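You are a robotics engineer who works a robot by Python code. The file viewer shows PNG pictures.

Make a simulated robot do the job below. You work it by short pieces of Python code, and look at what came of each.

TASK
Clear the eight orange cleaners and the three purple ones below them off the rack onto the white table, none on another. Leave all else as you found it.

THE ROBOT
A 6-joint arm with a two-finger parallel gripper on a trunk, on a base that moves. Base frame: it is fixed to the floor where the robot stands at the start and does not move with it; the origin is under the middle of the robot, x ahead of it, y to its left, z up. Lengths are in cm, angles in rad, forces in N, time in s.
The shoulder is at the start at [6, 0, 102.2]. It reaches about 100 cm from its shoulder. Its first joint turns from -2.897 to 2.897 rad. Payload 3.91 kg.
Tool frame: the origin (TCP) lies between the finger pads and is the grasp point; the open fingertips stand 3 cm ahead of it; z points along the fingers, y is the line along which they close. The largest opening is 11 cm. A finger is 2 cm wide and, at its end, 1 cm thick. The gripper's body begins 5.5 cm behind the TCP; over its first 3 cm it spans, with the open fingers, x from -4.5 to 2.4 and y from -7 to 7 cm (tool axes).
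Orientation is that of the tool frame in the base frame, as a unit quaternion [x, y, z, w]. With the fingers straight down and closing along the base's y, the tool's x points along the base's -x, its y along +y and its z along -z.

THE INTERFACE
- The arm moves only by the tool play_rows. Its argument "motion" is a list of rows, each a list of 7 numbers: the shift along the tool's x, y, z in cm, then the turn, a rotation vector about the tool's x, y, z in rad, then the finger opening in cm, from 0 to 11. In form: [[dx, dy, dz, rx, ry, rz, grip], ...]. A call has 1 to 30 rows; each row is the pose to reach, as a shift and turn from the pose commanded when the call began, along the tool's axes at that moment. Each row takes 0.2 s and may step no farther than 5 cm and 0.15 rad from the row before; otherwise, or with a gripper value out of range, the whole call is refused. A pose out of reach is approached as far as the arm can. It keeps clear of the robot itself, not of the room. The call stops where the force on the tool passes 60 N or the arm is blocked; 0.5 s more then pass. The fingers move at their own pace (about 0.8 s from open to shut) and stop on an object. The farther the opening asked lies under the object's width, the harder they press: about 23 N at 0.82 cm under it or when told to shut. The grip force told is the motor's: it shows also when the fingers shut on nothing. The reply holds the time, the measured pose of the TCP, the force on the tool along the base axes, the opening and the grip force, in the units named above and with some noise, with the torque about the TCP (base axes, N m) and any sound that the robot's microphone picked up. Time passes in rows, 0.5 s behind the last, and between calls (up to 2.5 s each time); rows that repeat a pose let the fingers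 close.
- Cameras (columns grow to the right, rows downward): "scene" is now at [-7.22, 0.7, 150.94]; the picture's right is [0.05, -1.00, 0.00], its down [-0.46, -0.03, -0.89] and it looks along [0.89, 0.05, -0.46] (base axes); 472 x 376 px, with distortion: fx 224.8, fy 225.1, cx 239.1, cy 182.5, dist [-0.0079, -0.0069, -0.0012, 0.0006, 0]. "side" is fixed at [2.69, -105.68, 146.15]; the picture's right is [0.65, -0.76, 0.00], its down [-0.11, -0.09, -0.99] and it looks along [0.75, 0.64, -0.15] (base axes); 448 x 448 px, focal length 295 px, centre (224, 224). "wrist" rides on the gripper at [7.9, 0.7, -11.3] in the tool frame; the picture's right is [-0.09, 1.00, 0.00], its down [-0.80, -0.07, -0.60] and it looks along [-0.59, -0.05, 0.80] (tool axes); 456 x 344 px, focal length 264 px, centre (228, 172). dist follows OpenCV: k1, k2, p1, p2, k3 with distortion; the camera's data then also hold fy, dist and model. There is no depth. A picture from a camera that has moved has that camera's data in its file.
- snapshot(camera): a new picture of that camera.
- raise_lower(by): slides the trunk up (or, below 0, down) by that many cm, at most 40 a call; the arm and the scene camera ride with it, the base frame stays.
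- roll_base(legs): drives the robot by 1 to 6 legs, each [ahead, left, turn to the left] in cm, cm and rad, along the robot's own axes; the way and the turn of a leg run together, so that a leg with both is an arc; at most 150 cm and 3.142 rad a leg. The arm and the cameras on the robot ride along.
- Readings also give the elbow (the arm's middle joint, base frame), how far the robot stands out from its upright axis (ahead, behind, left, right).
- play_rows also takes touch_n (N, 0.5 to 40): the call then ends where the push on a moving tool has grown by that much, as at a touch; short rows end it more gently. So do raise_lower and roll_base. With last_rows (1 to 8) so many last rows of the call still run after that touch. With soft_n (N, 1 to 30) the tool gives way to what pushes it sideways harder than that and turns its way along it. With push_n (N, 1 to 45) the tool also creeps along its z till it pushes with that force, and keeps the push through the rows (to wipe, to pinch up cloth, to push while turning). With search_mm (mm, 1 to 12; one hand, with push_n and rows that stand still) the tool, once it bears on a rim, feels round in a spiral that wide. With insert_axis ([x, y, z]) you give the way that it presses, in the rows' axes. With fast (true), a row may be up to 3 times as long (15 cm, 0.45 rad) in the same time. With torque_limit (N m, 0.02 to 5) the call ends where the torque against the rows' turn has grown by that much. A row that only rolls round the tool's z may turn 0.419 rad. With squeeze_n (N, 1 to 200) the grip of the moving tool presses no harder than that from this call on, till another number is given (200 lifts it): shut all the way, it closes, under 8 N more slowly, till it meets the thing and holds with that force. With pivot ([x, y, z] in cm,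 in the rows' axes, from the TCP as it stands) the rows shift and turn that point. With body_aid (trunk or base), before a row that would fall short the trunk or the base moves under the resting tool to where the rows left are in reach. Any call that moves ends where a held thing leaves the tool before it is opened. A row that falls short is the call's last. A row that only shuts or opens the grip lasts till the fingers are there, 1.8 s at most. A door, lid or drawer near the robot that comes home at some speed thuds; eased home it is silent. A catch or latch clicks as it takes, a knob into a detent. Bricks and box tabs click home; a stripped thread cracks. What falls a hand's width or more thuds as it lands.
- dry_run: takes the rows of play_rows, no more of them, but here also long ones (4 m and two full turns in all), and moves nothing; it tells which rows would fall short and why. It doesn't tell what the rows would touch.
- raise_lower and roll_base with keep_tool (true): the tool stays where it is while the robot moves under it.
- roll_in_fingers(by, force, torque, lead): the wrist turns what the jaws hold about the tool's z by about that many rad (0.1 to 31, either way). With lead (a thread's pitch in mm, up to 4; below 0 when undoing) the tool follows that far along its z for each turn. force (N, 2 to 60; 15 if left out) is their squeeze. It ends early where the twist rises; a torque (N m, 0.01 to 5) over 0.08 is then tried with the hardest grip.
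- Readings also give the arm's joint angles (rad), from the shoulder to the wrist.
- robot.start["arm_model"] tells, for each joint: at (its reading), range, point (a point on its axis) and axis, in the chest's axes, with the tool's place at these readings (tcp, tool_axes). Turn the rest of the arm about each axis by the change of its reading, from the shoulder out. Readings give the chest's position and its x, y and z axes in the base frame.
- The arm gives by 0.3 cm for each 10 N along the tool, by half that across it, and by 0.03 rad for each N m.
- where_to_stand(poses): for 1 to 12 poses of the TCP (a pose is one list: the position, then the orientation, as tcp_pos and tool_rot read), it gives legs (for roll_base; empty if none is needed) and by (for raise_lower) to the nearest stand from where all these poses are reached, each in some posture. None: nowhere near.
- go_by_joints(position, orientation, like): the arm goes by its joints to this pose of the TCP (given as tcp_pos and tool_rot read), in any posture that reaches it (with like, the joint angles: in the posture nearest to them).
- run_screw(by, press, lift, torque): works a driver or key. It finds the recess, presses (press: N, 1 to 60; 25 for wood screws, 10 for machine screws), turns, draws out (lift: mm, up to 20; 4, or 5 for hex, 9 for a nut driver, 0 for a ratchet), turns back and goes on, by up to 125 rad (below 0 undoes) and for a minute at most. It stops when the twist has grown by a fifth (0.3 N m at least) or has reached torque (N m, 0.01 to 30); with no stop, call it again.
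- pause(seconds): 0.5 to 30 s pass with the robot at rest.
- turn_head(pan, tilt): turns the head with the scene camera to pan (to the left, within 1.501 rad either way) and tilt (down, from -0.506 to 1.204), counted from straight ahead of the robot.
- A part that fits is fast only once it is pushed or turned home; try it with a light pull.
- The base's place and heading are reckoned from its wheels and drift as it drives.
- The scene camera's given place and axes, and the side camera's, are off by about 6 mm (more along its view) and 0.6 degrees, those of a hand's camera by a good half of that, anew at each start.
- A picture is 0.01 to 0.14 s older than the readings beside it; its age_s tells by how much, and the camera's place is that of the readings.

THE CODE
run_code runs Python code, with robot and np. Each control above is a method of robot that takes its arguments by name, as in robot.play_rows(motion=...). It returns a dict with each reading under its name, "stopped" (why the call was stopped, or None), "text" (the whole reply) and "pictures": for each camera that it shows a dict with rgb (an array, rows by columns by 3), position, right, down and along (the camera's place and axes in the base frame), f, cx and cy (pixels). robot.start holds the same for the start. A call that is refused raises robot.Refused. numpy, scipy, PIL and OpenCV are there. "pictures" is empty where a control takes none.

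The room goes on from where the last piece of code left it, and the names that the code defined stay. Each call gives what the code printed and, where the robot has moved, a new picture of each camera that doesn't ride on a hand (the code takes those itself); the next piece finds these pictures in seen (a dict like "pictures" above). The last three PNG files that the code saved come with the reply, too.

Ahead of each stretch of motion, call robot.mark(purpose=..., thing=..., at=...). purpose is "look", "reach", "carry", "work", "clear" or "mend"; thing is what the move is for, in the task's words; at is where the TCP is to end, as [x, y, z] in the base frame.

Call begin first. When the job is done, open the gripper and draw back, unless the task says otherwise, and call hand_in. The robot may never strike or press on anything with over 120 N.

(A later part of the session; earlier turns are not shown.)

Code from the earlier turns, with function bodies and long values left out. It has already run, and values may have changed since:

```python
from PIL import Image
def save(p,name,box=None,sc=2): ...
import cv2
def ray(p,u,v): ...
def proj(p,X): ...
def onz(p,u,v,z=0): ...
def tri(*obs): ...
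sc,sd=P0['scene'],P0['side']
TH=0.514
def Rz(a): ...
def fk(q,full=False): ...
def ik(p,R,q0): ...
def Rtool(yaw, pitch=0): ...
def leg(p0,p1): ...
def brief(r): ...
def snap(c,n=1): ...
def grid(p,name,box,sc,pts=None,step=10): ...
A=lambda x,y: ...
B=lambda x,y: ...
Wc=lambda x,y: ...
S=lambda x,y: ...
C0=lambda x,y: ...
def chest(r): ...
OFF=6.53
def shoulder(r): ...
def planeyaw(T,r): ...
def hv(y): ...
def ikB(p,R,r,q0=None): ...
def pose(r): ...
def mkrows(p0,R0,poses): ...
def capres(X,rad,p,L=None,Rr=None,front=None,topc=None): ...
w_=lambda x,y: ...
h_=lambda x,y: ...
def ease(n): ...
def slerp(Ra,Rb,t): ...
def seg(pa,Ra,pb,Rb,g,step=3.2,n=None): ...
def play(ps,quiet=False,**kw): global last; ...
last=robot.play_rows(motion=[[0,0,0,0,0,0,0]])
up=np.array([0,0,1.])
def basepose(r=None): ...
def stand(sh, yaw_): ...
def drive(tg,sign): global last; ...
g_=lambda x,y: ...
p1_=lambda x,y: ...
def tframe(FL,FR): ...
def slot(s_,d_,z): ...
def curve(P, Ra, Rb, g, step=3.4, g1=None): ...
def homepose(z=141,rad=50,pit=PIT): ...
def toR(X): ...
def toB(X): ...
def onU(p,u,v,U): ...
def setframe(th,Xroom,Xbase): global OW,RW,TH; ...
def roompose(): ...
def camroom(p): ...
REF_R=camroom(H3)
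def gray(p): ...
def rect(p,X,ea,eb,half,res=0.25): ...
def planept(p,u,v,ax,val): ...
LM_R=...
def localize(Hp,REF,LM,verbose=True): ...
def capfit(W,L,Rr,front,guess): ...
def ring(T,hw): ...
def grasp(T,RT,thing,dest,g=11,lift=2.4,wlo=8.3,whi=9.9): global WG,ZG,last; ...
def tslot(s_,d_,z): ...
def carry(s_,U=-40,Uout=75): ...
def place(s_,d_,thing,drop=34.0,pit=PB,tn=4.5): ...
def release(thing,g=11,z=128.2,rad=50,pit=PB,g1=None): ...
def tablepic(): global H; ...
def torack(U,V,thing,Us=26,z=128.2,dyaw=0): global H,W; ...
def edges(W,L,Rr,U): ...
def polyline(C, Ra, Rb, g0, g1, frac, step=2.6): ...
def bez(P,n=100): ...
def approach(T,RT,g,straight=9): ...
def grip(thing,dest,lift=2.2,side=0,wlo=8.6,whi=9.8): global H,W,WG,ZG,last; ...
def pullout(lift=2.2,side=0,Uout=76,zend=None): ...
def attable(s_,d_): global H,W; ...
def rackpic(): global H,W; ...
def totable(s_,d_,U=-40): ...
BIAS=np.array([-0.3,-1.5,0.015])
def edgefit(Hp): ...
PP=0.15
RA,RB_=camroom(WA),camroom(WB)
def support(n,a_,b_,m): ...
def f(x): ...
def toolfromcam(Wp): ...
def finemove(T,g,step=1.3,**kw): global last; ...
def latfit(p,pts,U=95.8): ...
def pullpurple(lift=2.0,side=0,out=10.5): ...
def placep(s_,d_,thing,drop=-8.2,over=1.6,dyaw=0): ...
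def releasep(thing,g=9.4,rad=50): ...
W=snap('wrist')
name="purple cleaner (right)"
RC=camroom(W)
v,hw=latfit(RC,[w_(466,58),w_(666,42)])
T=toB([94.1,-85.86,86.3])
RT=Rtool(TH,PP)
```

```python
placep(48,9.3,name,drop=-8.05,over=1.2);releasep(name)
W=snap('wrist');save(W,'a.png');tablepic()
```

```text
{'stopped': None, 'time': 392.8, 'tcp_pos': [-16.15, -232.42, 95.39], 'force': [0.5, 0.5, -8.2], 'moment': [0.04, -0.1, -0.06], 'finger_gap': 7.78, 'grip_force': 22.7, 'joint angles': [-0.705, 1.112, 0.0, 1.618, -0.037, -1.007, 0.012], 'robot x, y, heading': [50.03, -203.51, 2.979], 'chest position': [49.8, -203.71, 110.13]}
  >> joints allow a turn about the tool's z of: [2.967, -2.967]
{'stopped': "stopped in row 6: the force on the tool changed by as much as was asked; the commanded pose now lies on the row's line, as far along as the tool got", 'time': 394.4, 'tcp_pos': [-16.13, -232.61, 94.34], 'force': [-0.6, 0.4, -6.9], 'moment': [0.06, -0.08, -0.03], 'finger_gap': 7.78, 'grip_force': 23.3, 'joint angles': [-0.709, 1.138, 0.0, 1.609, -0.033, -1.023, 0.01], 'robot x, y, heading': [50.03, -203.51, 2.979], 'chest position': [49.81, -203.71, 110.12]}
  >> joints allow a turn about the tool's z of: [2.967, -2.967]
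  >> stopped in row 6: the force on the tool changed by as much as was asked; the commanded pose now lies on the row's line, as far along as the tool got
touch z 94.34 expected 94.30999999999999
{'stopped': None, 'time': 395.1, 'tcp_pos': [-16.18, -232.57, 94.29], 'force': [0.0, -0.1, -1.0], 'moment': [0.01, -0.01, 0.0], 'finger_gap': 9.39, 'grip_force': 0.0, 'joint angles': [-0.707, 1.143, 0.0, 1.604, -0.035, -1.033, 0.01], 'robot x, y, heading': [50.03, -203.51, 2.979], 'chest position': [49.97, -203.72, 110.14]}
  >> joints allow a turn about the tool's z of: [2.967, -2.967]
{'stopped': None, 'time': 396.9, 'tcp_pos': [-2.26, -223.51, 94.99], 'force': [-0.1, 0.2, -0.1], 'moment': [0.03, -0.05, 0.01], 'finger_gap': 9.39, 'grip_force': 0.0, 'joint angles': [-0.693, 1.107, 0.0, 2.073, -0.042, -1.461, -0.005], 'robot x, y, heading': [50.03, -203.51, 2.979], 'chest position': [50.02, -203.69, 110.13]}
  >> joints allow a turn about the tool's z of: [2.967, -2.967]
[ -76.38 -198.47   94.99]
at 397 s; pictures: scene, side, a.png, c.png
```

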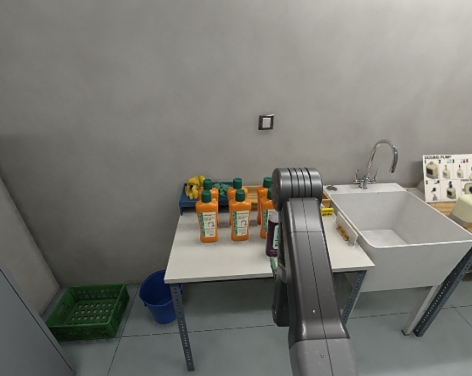

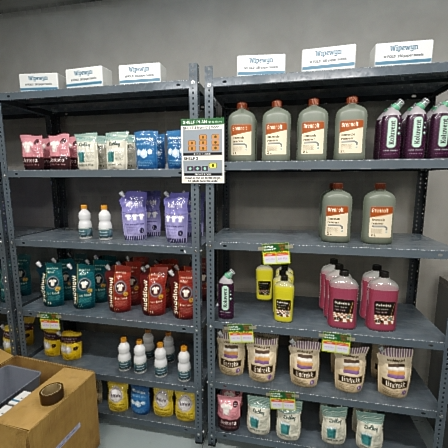

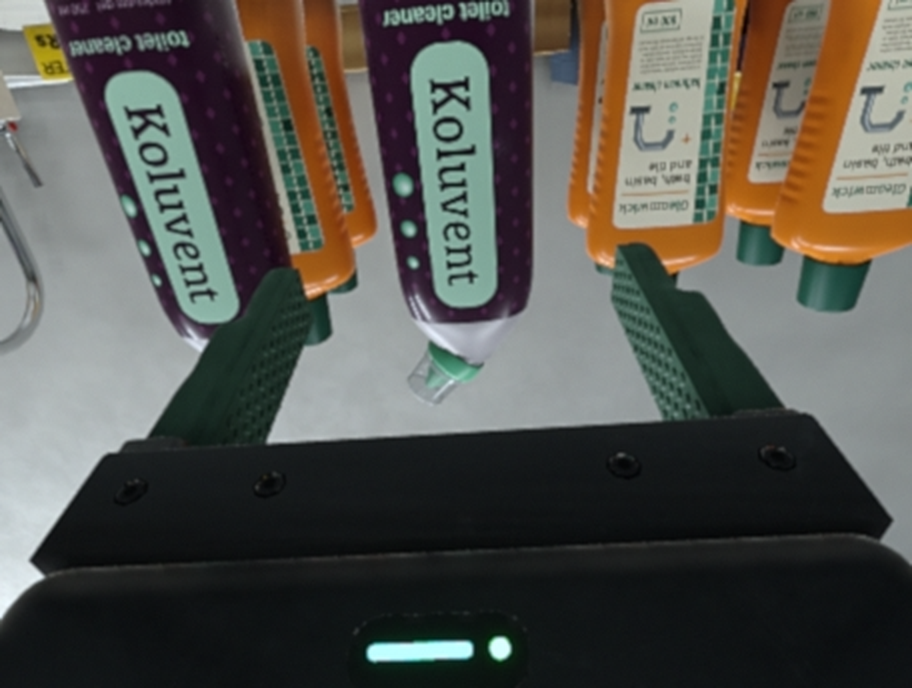

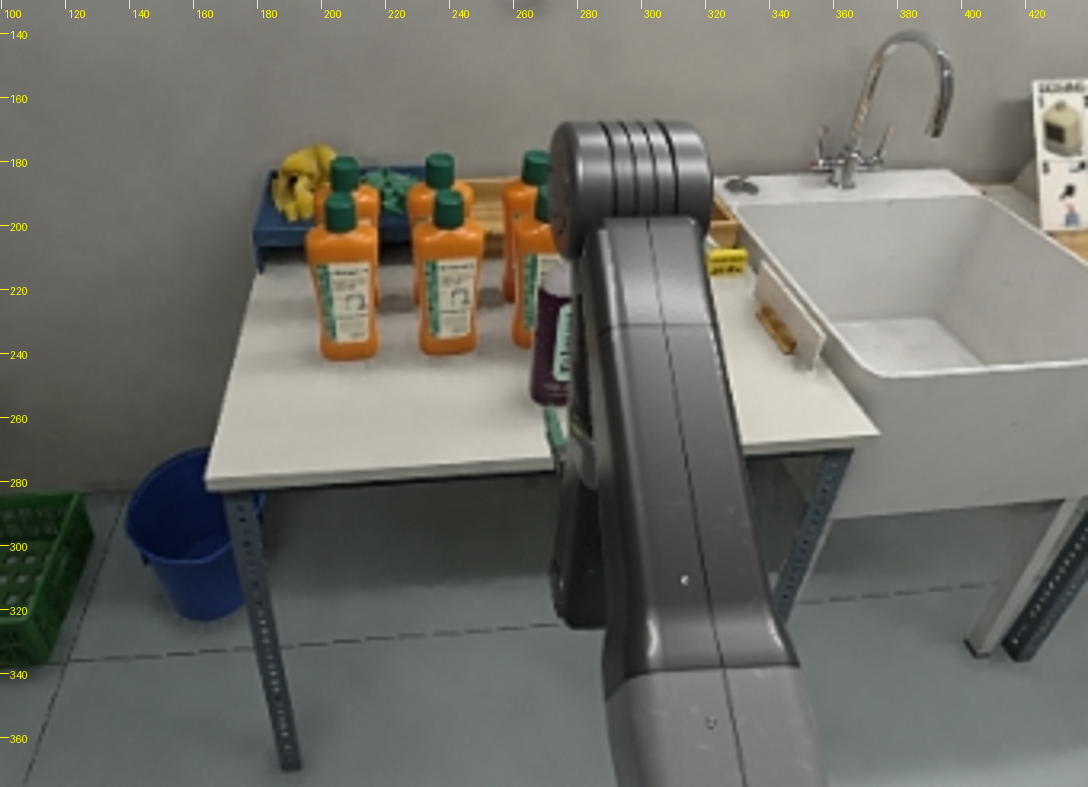

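```python
name="purple cleaner (left)"
robot.mark(purpose="reach",thing=name,at=toB([94.4,-67.3,86.3]).tolist())
sh=np.array([25,-74+OFF,0])
drive(stand(toB(sh-[BIAS[0],BIAS[1],0]),TH-BIAS[2]),+1)
want=stand(sh,0);b=basepose();setframe(b[2]-want[2],[want[0],want[1],0],[b[0],b[1],0])
W=snap('wrist',4);H=snap('scene',3);localize(H,REF_R,LM_R);print('tcp',toR(last['tcp_pos']))
W['rgb']=(255*(W['rgb']/255.)**0.7).astype(np.uint8)
grid(W,'a.png',(0,0,456,240),2.5,proj(W,[toB([95.9,-66.55,88]),toB([90,-61.6,88])]),20)
```

```text
{'stopped': None, 'time': 405.6, 'tcp_pos': [66.09, -41.1, 95.0], 'force': [0.6, 0.1, 0.9], 'moment': [-0.01, -0.02, 0.04], 'finger_gap': 9.39, 'grip_force': 0.0, 'joint angles': [-0.693, 1.107, 0.0, 2.073, -0.044, -1.461, -0.003], 'robot x, y, heading': [11.29, -53.32, -0.295], 'chest position': [11.59, -53.43, 109.99]}
  >> cut short: leg 1, 2
aim [  4.22 -55.7    6.07] took 8.700000000000045
loc 14 [ 0.06 -8.06  2.  ] [ 0.7  0.9  1.   1.6  2.3  0.2 13.2  0.7  1.   1.   0.6  1.3  1.8  0.9]
loc 16 [0.   0.04 0.04] [ 0.1  0.1  0.1  0.1  0.1  1.3  1.4  1.4 12.3  1.   1.3  0.1  0.1  1.3  1.3  0.8]
room pose [ 26.57 -65.02  -0.84] -0.838
tcp [ 79.81 -82.85  95.  ]
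at 406 s; pictures: scene, side, a.png
```

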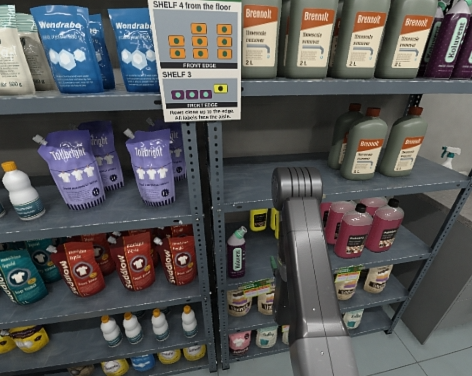

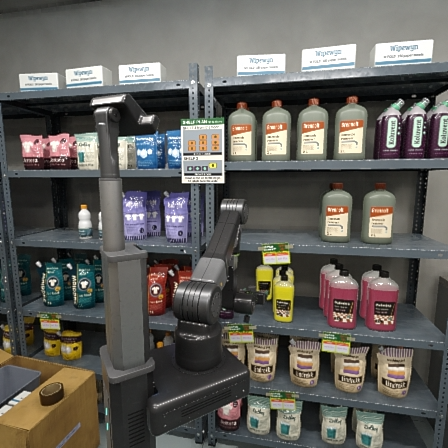

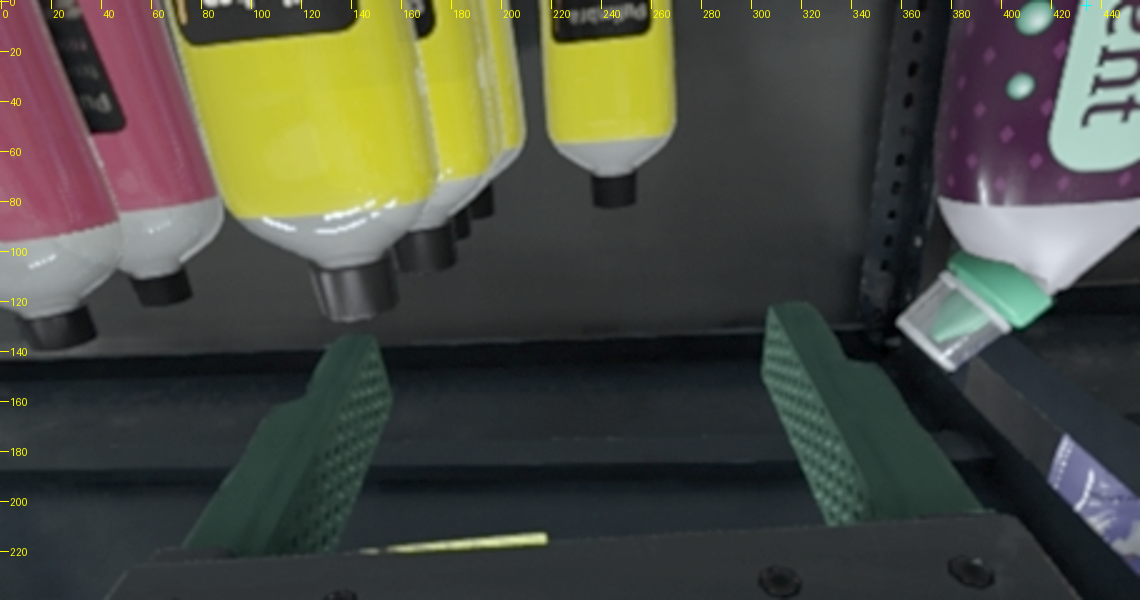

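```python
WA=W;RA=camroom(W)
PSI=0.45;BC=np.array([95.9,-66.55,86.3])
RT=Rtool(TH+PSI,PP);pre=toB(BC-12*hv(PSI))
print(ikB(pre,RT,last),ikB(toB(BC-1.5*hv(PSI)),RT,last))
p0,R0=pose(last);ps=curve([p0,pre-3.5*hv(TH+PSI),pre],R0,RT,9.4,step=2.4)
d=robot.dry_run(motion=mkrows(p0,R0,ps))['text'];assert 'every row' in d,d
robot.mark(purpose="reach",thing=name,at=toB(BC-1.5*hv(PSI)).tolist())
play(ps)
W=snap('wrist',4);W['rgb']=(255*(W['rgb']/255.)**0.7).astype(np.uint8)
pt,Rt=toolfromcam(W);print(toR(pt))
grid(W,'a.png',(0,0,456,240),2.5,proj(W,[toB(BC),toB([90,-61.6,86.3])]),20)
```

```text
(array([-0.7 ,  1.33,  0.  ,  1.86, -0.59, -1.46, -0.03]), np.float64(8.593661398165323e-13)) (array([-0.83,  1.33,  0.  ,  1.61, -0.48, -1.24,  0.09]), np.float64(2.04626292829775e-12))
{'stopped': None, 'time': 407.5, 'tcp_pos': [64.77, -28.83, 86.21], 'force': [-0.1, -0.1, 0.1], 'moment': [0.01, -0.01, -0.05], 'finger_gap': 9.39, 'grip_force': 0.0, 'joint angles': [-0.698, 1.33, 0.0, 1.868, -0.59, -1.466, -0.031], 'robot x, y, heading': [11.3, -53.33, -0.295], 'chest position': [11.61, -53.39, 109.99]}
  >> joints allow a turn about the tool's z of: [2.967, -2.967]
[ 85.14 -71.64  86.29]
at 407 s; pictures: scene, side, a.png
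```

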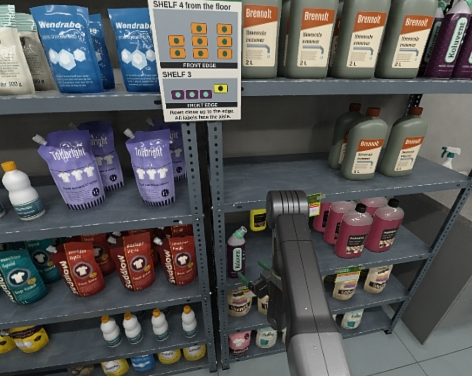

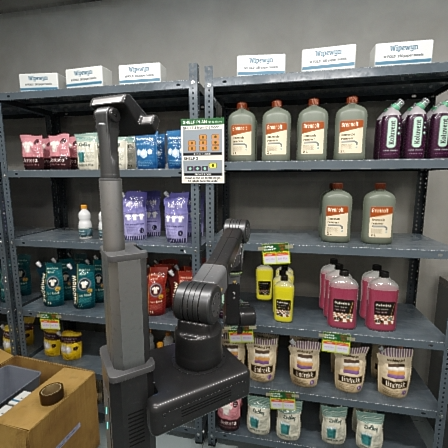

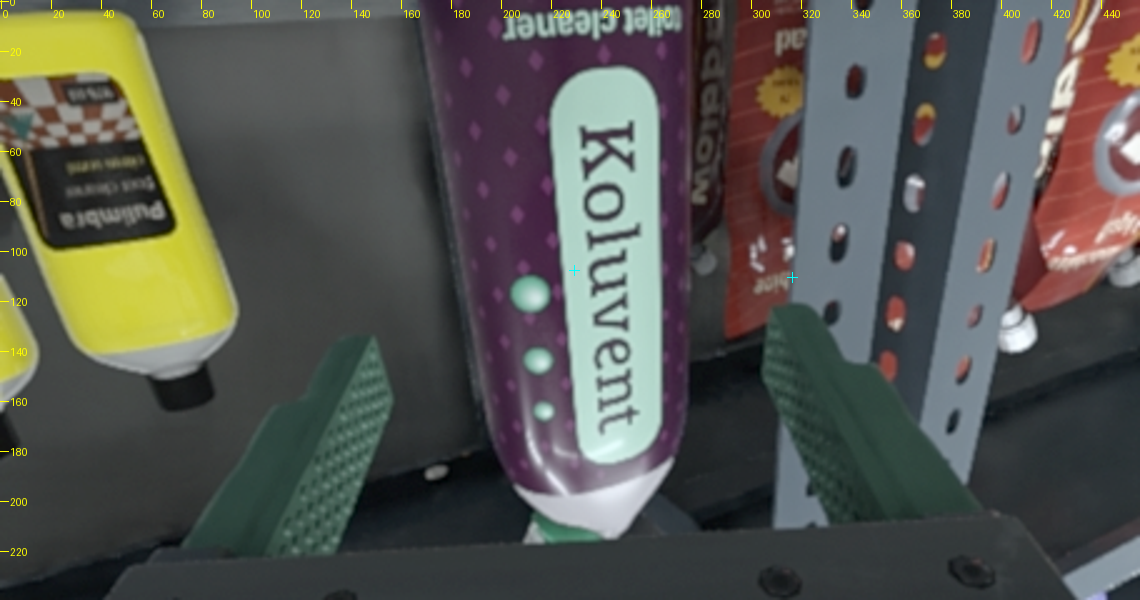

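```python
RC=camroom(W)
for n,a_,b_ in [('d2',(1033,18),(538,361)),('d3',(1020,86),(544,411))]:
    X,e=tri((RA,*w_(*a_)),(RC,*w_(*b_)));print(n,X,e,'centre by analogy',X[:2]+[95.8-93.5,-76.3+79.16])
v,hw=latfit(RC,[w_(462,280),w_(690,262)],95.9);print(v,hw)
PE=planept(RC,*w_(793,278),1,-61.6);print('post edge',PE)
l_=hv(PSI+np.pi/2);BC=np.array([95.9,v,86.3])
print('post l,z',(PE-BC)@l_,(PE-BC)@hv(PSI),'support',support(l_[:2],hw,2.84,3.5))
```

```text
d2 [ 93.07 -69.39  88.3 ] [0. 0.] centre by analogy [ 95.37 -66.53]
d3 [ 93.1  -69.36  90.18] [0.01 0.01] centre by analogy [ 95.4 -66.5]
-66.47749371274784 4.0436682903224765
post edge [ 89.9  -61.6   86.35]
post l,z 7.002206362248347 -3.2821513528220976 support 4.197224214776231
at 407 s; pictures: none, as the robot has not moved
```

```python
T=toB(BC-1.5*hv(PSI))
finemove(T,9.4,step=1.0,touch_n=3)
assert not last['stopped']
W=snap('wrist',2);W['rgb']=(255*(W['rgb']/255.)**0.7).astype(np.uint8)
grid(W,'b.png',(0,0,456,240),2.5,None,20)
grip(name,tslot(33,9.5,94.4),wlo=7.4,whi=8.7)
rackpic()
```

```text
{'stopped': None, 'time': 412.1, 'tcp_pos': [70.49, -20.21, 86.33], 'force': [0.3, 0.2, 0.2], 'moment': [0.02, -0.03, 0.02], 'finger_gap': 9.39, 'grip_force': 0.1, 'joint angles': [-0.831, 1.33, 0.0, 1.623, -0.48, -1.251, 0.087], 'robot x, y, heading': [11.3, -53.33, -0.295], 'chest position': [11.57, -53.25, 110.06]}
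  >> joints allow a turn about the tool's z of: [2.793, -2.967]
at [ 94.36 -67.23  86.33]
{'stopped': None, 'time': 413.1, 'tcp_pos': [70.5, -20.2, 86.34], 'force': [-1.0, 0.0, 0.9], 'moment': [0.05, -0.02, 0.03], 'finger_gap': 7.69, 'grip_force': 22.9, 'joint angles': [-0.831, 1.33, 0.0, 1.623, -0.482, -1.253, 0.086], 'robot x, y, heading': [11.29, -53.32, -0.295], 'chest position': [11.55, -53.24, 110.06]}
  >> mean force: [-0.5, 0.74, 0.03]
  >> joints allow a turn about the tool's z of: [2.793, -2.967]
at 413 s; pictures: scene, side, b.png, a.png
```

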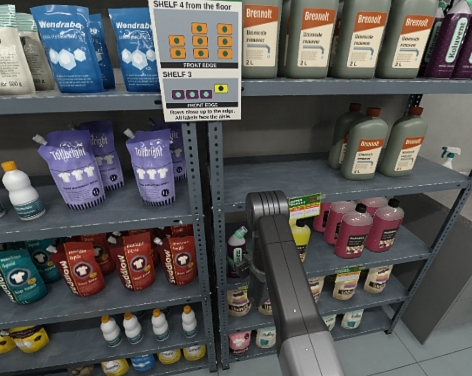

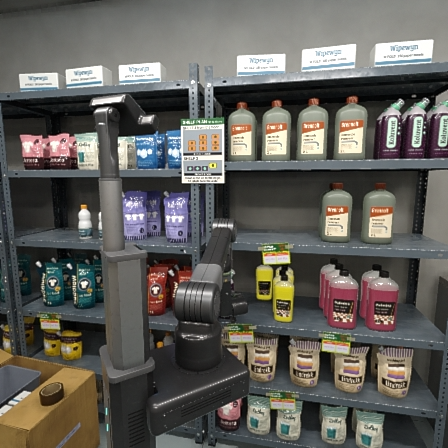

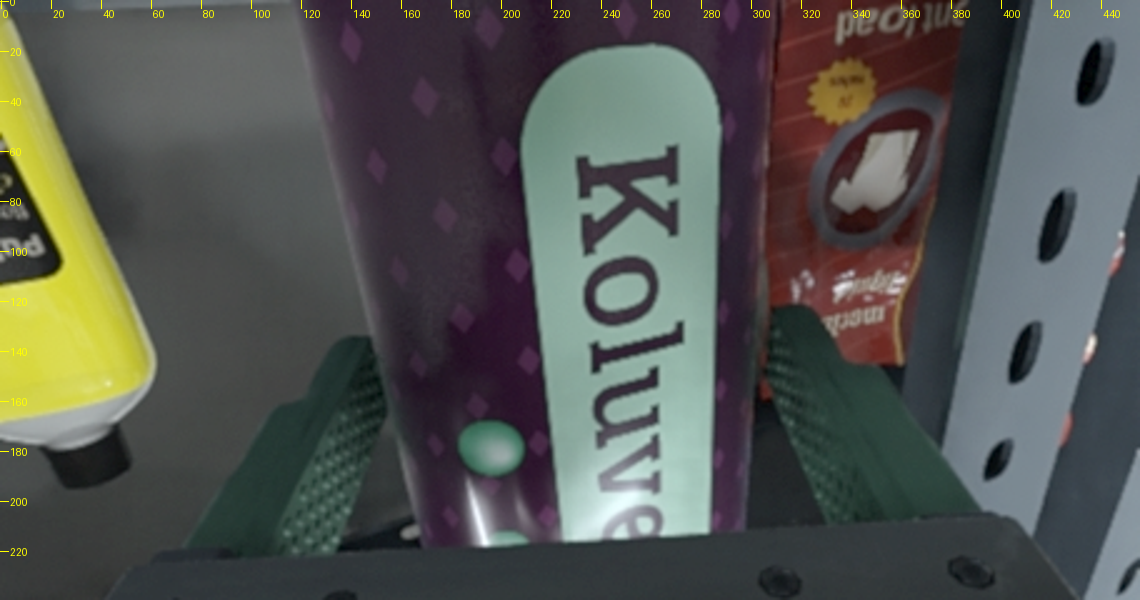

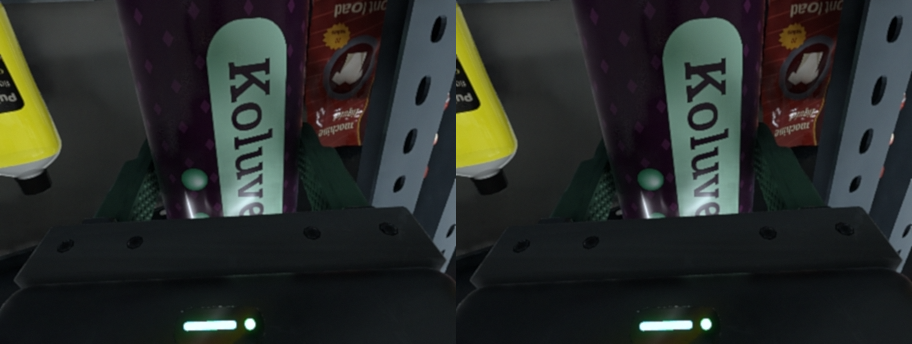

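```python
p0,R0=pose(last);f_=hv(TH+PSI);lift=1.9
ph,Rh=homepose(99.5,48.5,PP)
p1=p0+lift*up-0.4*f_;p2=p0+lift*up-11.5*f_
C_=np.vstack([bez([p1,p2]),bez([p2,p2-5*f_,ph])[1:]])
L=np.r_[0,np.cumsum(np.linalg.norm(np.diff(C_,axis=0),axis=1))];ps=[(p0+0.35*lift*up,R0,0),(p0+0.8*lift*up-0.1*f_,R0,0),(p1,R0,0)]
for e in ease(14):
    k=np.clip((e*L[-1]-L[99])/(L[-1]-L[99]),0,1)
    ps.append((np.array([np.interp(e*L[-1],L,C_[:,j]) for j in range(3)]),slerp(R0,Rh,k),0))
d=robot.dry_run(motion=mkrows(p0,R0,ps))['text'];assert 'every row' in d,d
play(ps);print(toR(last['tcp_pos']));rackpic()
```

```text
{'stopped': None, 'time': 417.0, 'tcp_pos': [63.22, -38.44, 99.24], 'force': [-0.2, 0.0, -8.9], 'moment': [-0.08, 0.11, 0.01], 'finger_gap': 7.68, 'grip_force': 23.1, 'joint angles': [-0.778, 0.974, 0.0, 2.161, -0.009, -1.419, 0.007], 'robot x, y, heading': [11.29, -53.33, -0.295], 'chest position': [11.57, -53.29, 110.05]}
  >> joints allow a turn about the tool's z of: [2.967, -2.967]
[ 78.73 -79.09  99.24]
at 417 s; pictures: scene, side, a.png
```

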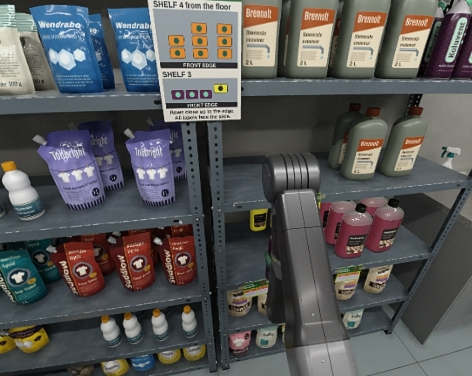

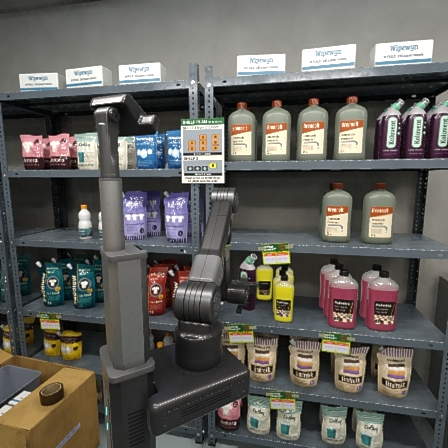

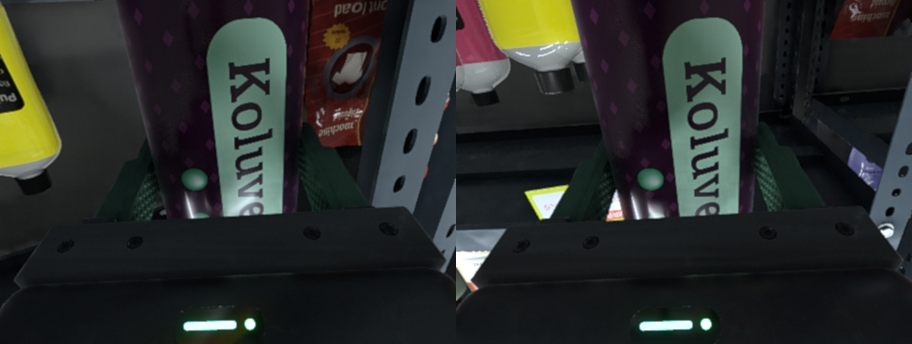

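```python
totable(33,11,-33.5)
```

```text
{'stopped': None, 'time': 426.3, 'tcp_pos': [-2.47, -236.29, 99.45], 'force': [0.6, 1.0, -9.3], 'moment': [0.06, -0.09, 0.02], 'finger_gap': 7.68, 'grip_force': 22.9, 'joint angles': [-0.775, 0.972, 0.0, 2.162, -0.012, -1.419, 0.007], 'robot x, y, heading': [47.24, -215.86, 2.952], 'chest position': [47.13, -215.99, 110.09]}
  >> cut short: leg 1, 2
aim [  45.64 -218.46   -3.38] took 9.300000000000011
edge fit 19 [0.003, 2.456, -2.343] 0.03
edge fit 20 [0.0, 0.001, -0.002] 0.02
edge fit 20 [-0.0, 0.001, -0.001] 0.03
room pose [ -28.02 -221.05    2.36]
landing error [ 1.26  3.13 -0.  ]
at 426 s; pictures: scene, side, a.png, b.png
```

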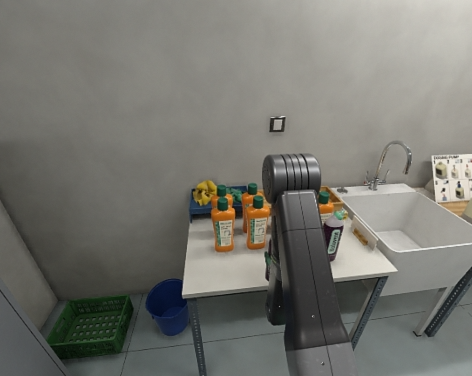

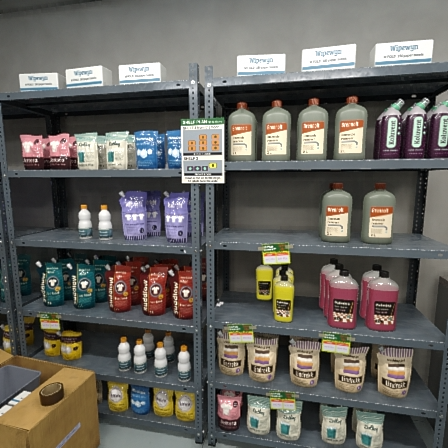

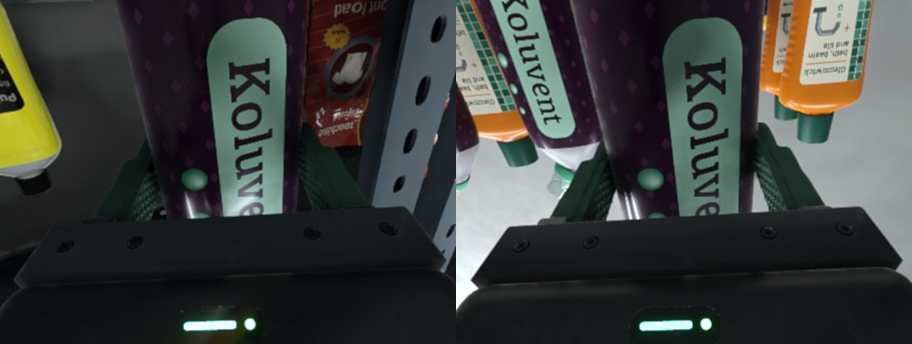

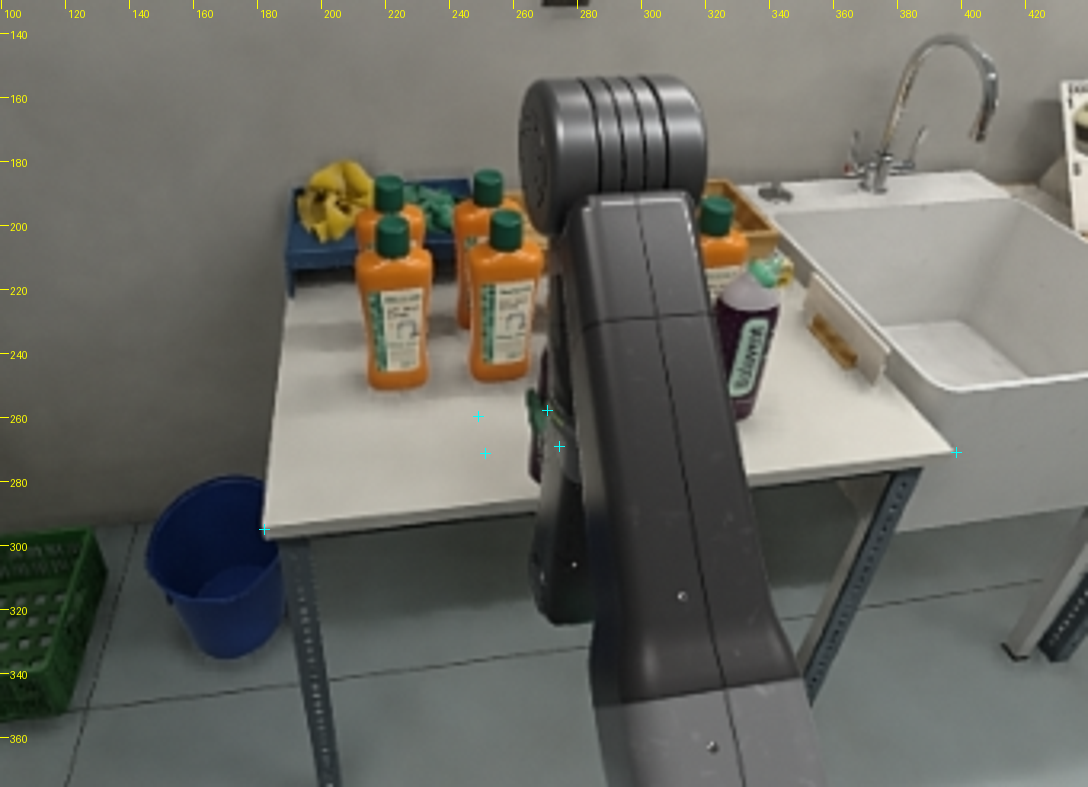

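```python
placep(33,9.4,name,drop=-8.05,over=1.2)
release(name,g=11,z=132,rad=46,pit=0.0)
H=snap('scene',4);grid(H,'a.png',(150,150,420,320),4,None,20)
SD=snap('side',4)
Image.fromarray(np.hstack([sd['rgb'],SD['rgb']])).resize((1568,784),Image.LANCZOS).save('b.png')
df=np.abs(cv2.GaussianBlur(sd['rgb'].astype(float),(3,3),0)-cv2.GaussianBlur(SD['rgb'].astype(float),(3,3),0)).max(2)
Image.fromarray(np.clip(df*4,0,255).astype(np.uint8)).resize((896,896)).save('c.png')
```

```text
{'stopped': None, 'time': 428.2, 'tcp_pos': [-10.97, -245.79, 95.44], 'force': [-0.5, -0.3, -7.6], 'moment': [0.08, -0.05, -0.02], 'finger_gap': 7.68, 'grip_force': 23.2, 'joint angles': [-0.857, 1.08, 0.0, 1.792, 0.075, -1.159, -0.014], 'robot x, y, heading': [47.24, -215.85, 2.952], 'chest position': [47.02, -216.19, 110.19]}
  >> joints allow a turn about the tool's z of: [2.967, -2.967]
{'stopped': "stopped in row 6: the force on the tool changed by as much as was asked; the commanded pose now lies on the row's line, as far along as the tool got", 'time': 429.9, 'tcp_pos': [-10.94, -245.76, 94.32], 'force': [0.6, 0.2, -4.1], 'moment': [0.03, -0.01, 0.04], 'finger_gap': 7.68, 'grip_force': 22.9, 'joint angles': [-0.855, 1.112, 0.0, 1.782, 0.072, -1.182, -0.012], 'robot x, y, heading': [47.24, -215.86, 2.954], 'chest position': [47.04, -216.19, 110.18]}
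  >> joints allow a turn about the tool's z of: [2.967, -2.967]
  >> stopped in row 6: the force on the tool changed by as much as was asked; the commanded pose now lies on the row's line, as far along as the tool got
touch z 94.32 expected 94.39
{'stopped': None, 'time': 430.9, 'tcp_pos': [-10.94, -245.8, 94.2], 'force': [-0.2, 0.6, -0.3], 'moment': [0.0, -0.02, 0.03], 'finger_gap': 11.03, 'grip_force': 0.2, 'joint angles': [-0.86, 1.114, 0.0, 1.78, 0.087, -1.18, -0.021], 'robot x, y, heading': [47.24, -215.85, 2.952], 'chest position': [46.89, -215.97, 110.16]}
  >> joints allow a turn about the tool's z of: [2.967, -2.967]
{'stopped': None, 'time': 434.9, 'tcp_pos': [-0.6, -234.92, 132.15], 'force': [0.0, 0.1, 0.1], 'moment': [0.01, 0.03, 0.01], 'finger_gap': 11.03, 'grip_force': 0.1, 'joint angles': [-0.777, 0.023, 0.0, 2.03, -0.01, -0.482, 0.01], 'robot x, y, heading': [47.24, -215.85, 2.952], 'chest position': [47.2, -215.95, 110.06]}
  >> joints allow a turn about the tool's z of: [2.967, -2.967]
at 435 s; pictures: scene, side, a.png, b.png, c.png
```

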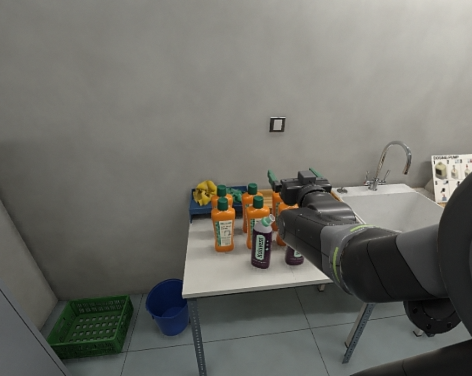

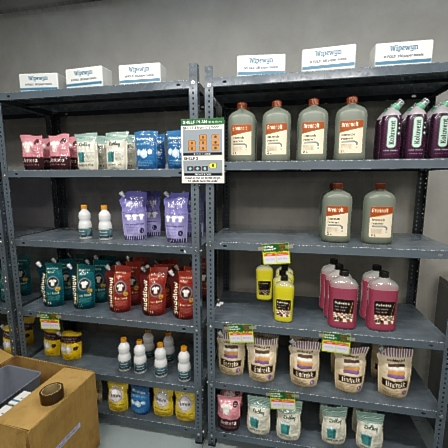

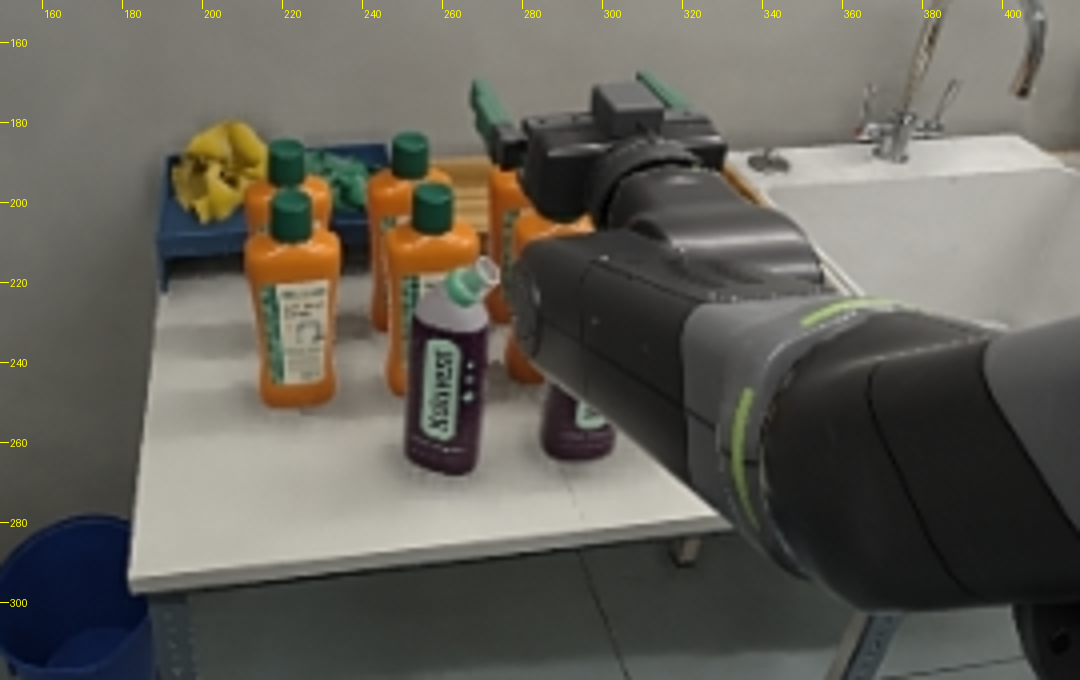

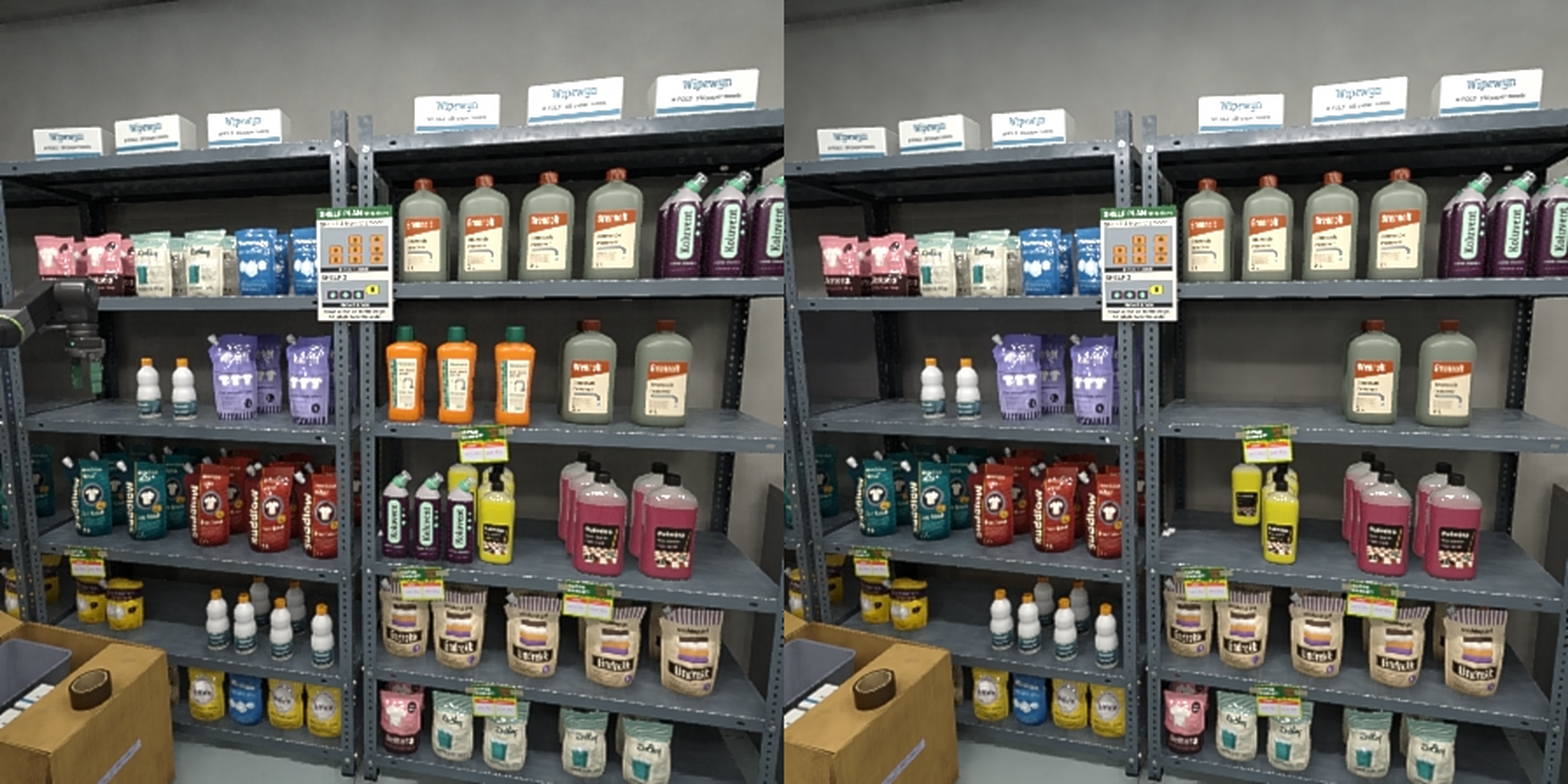

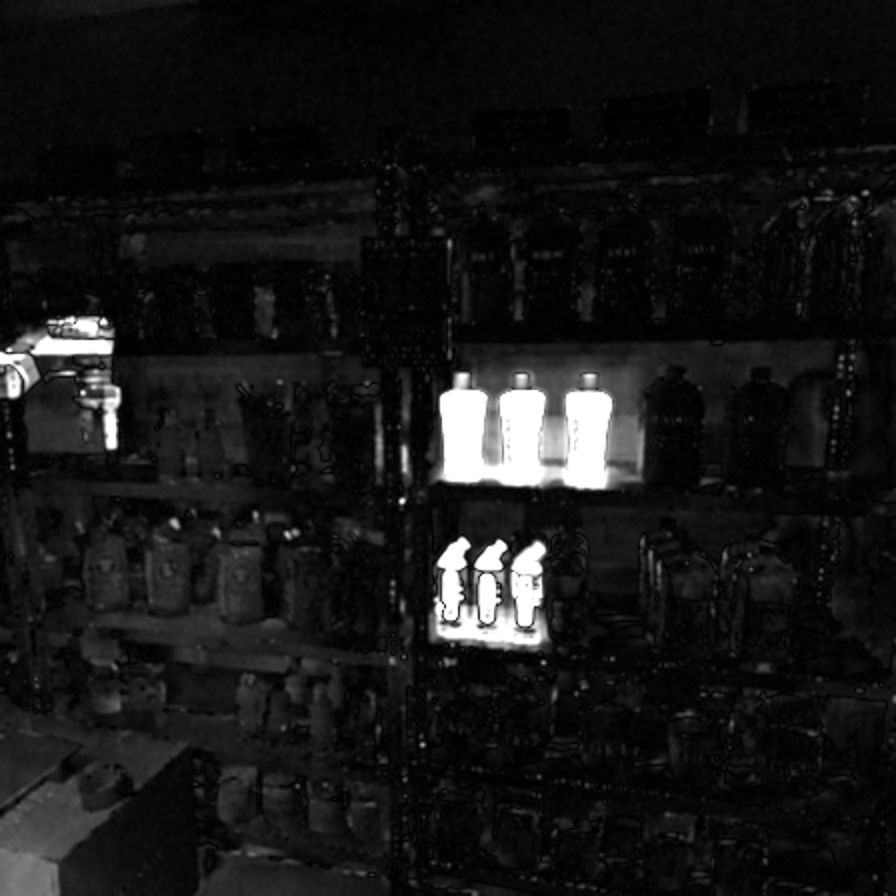

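Request:
hand_in()

```text
Handed in.
```

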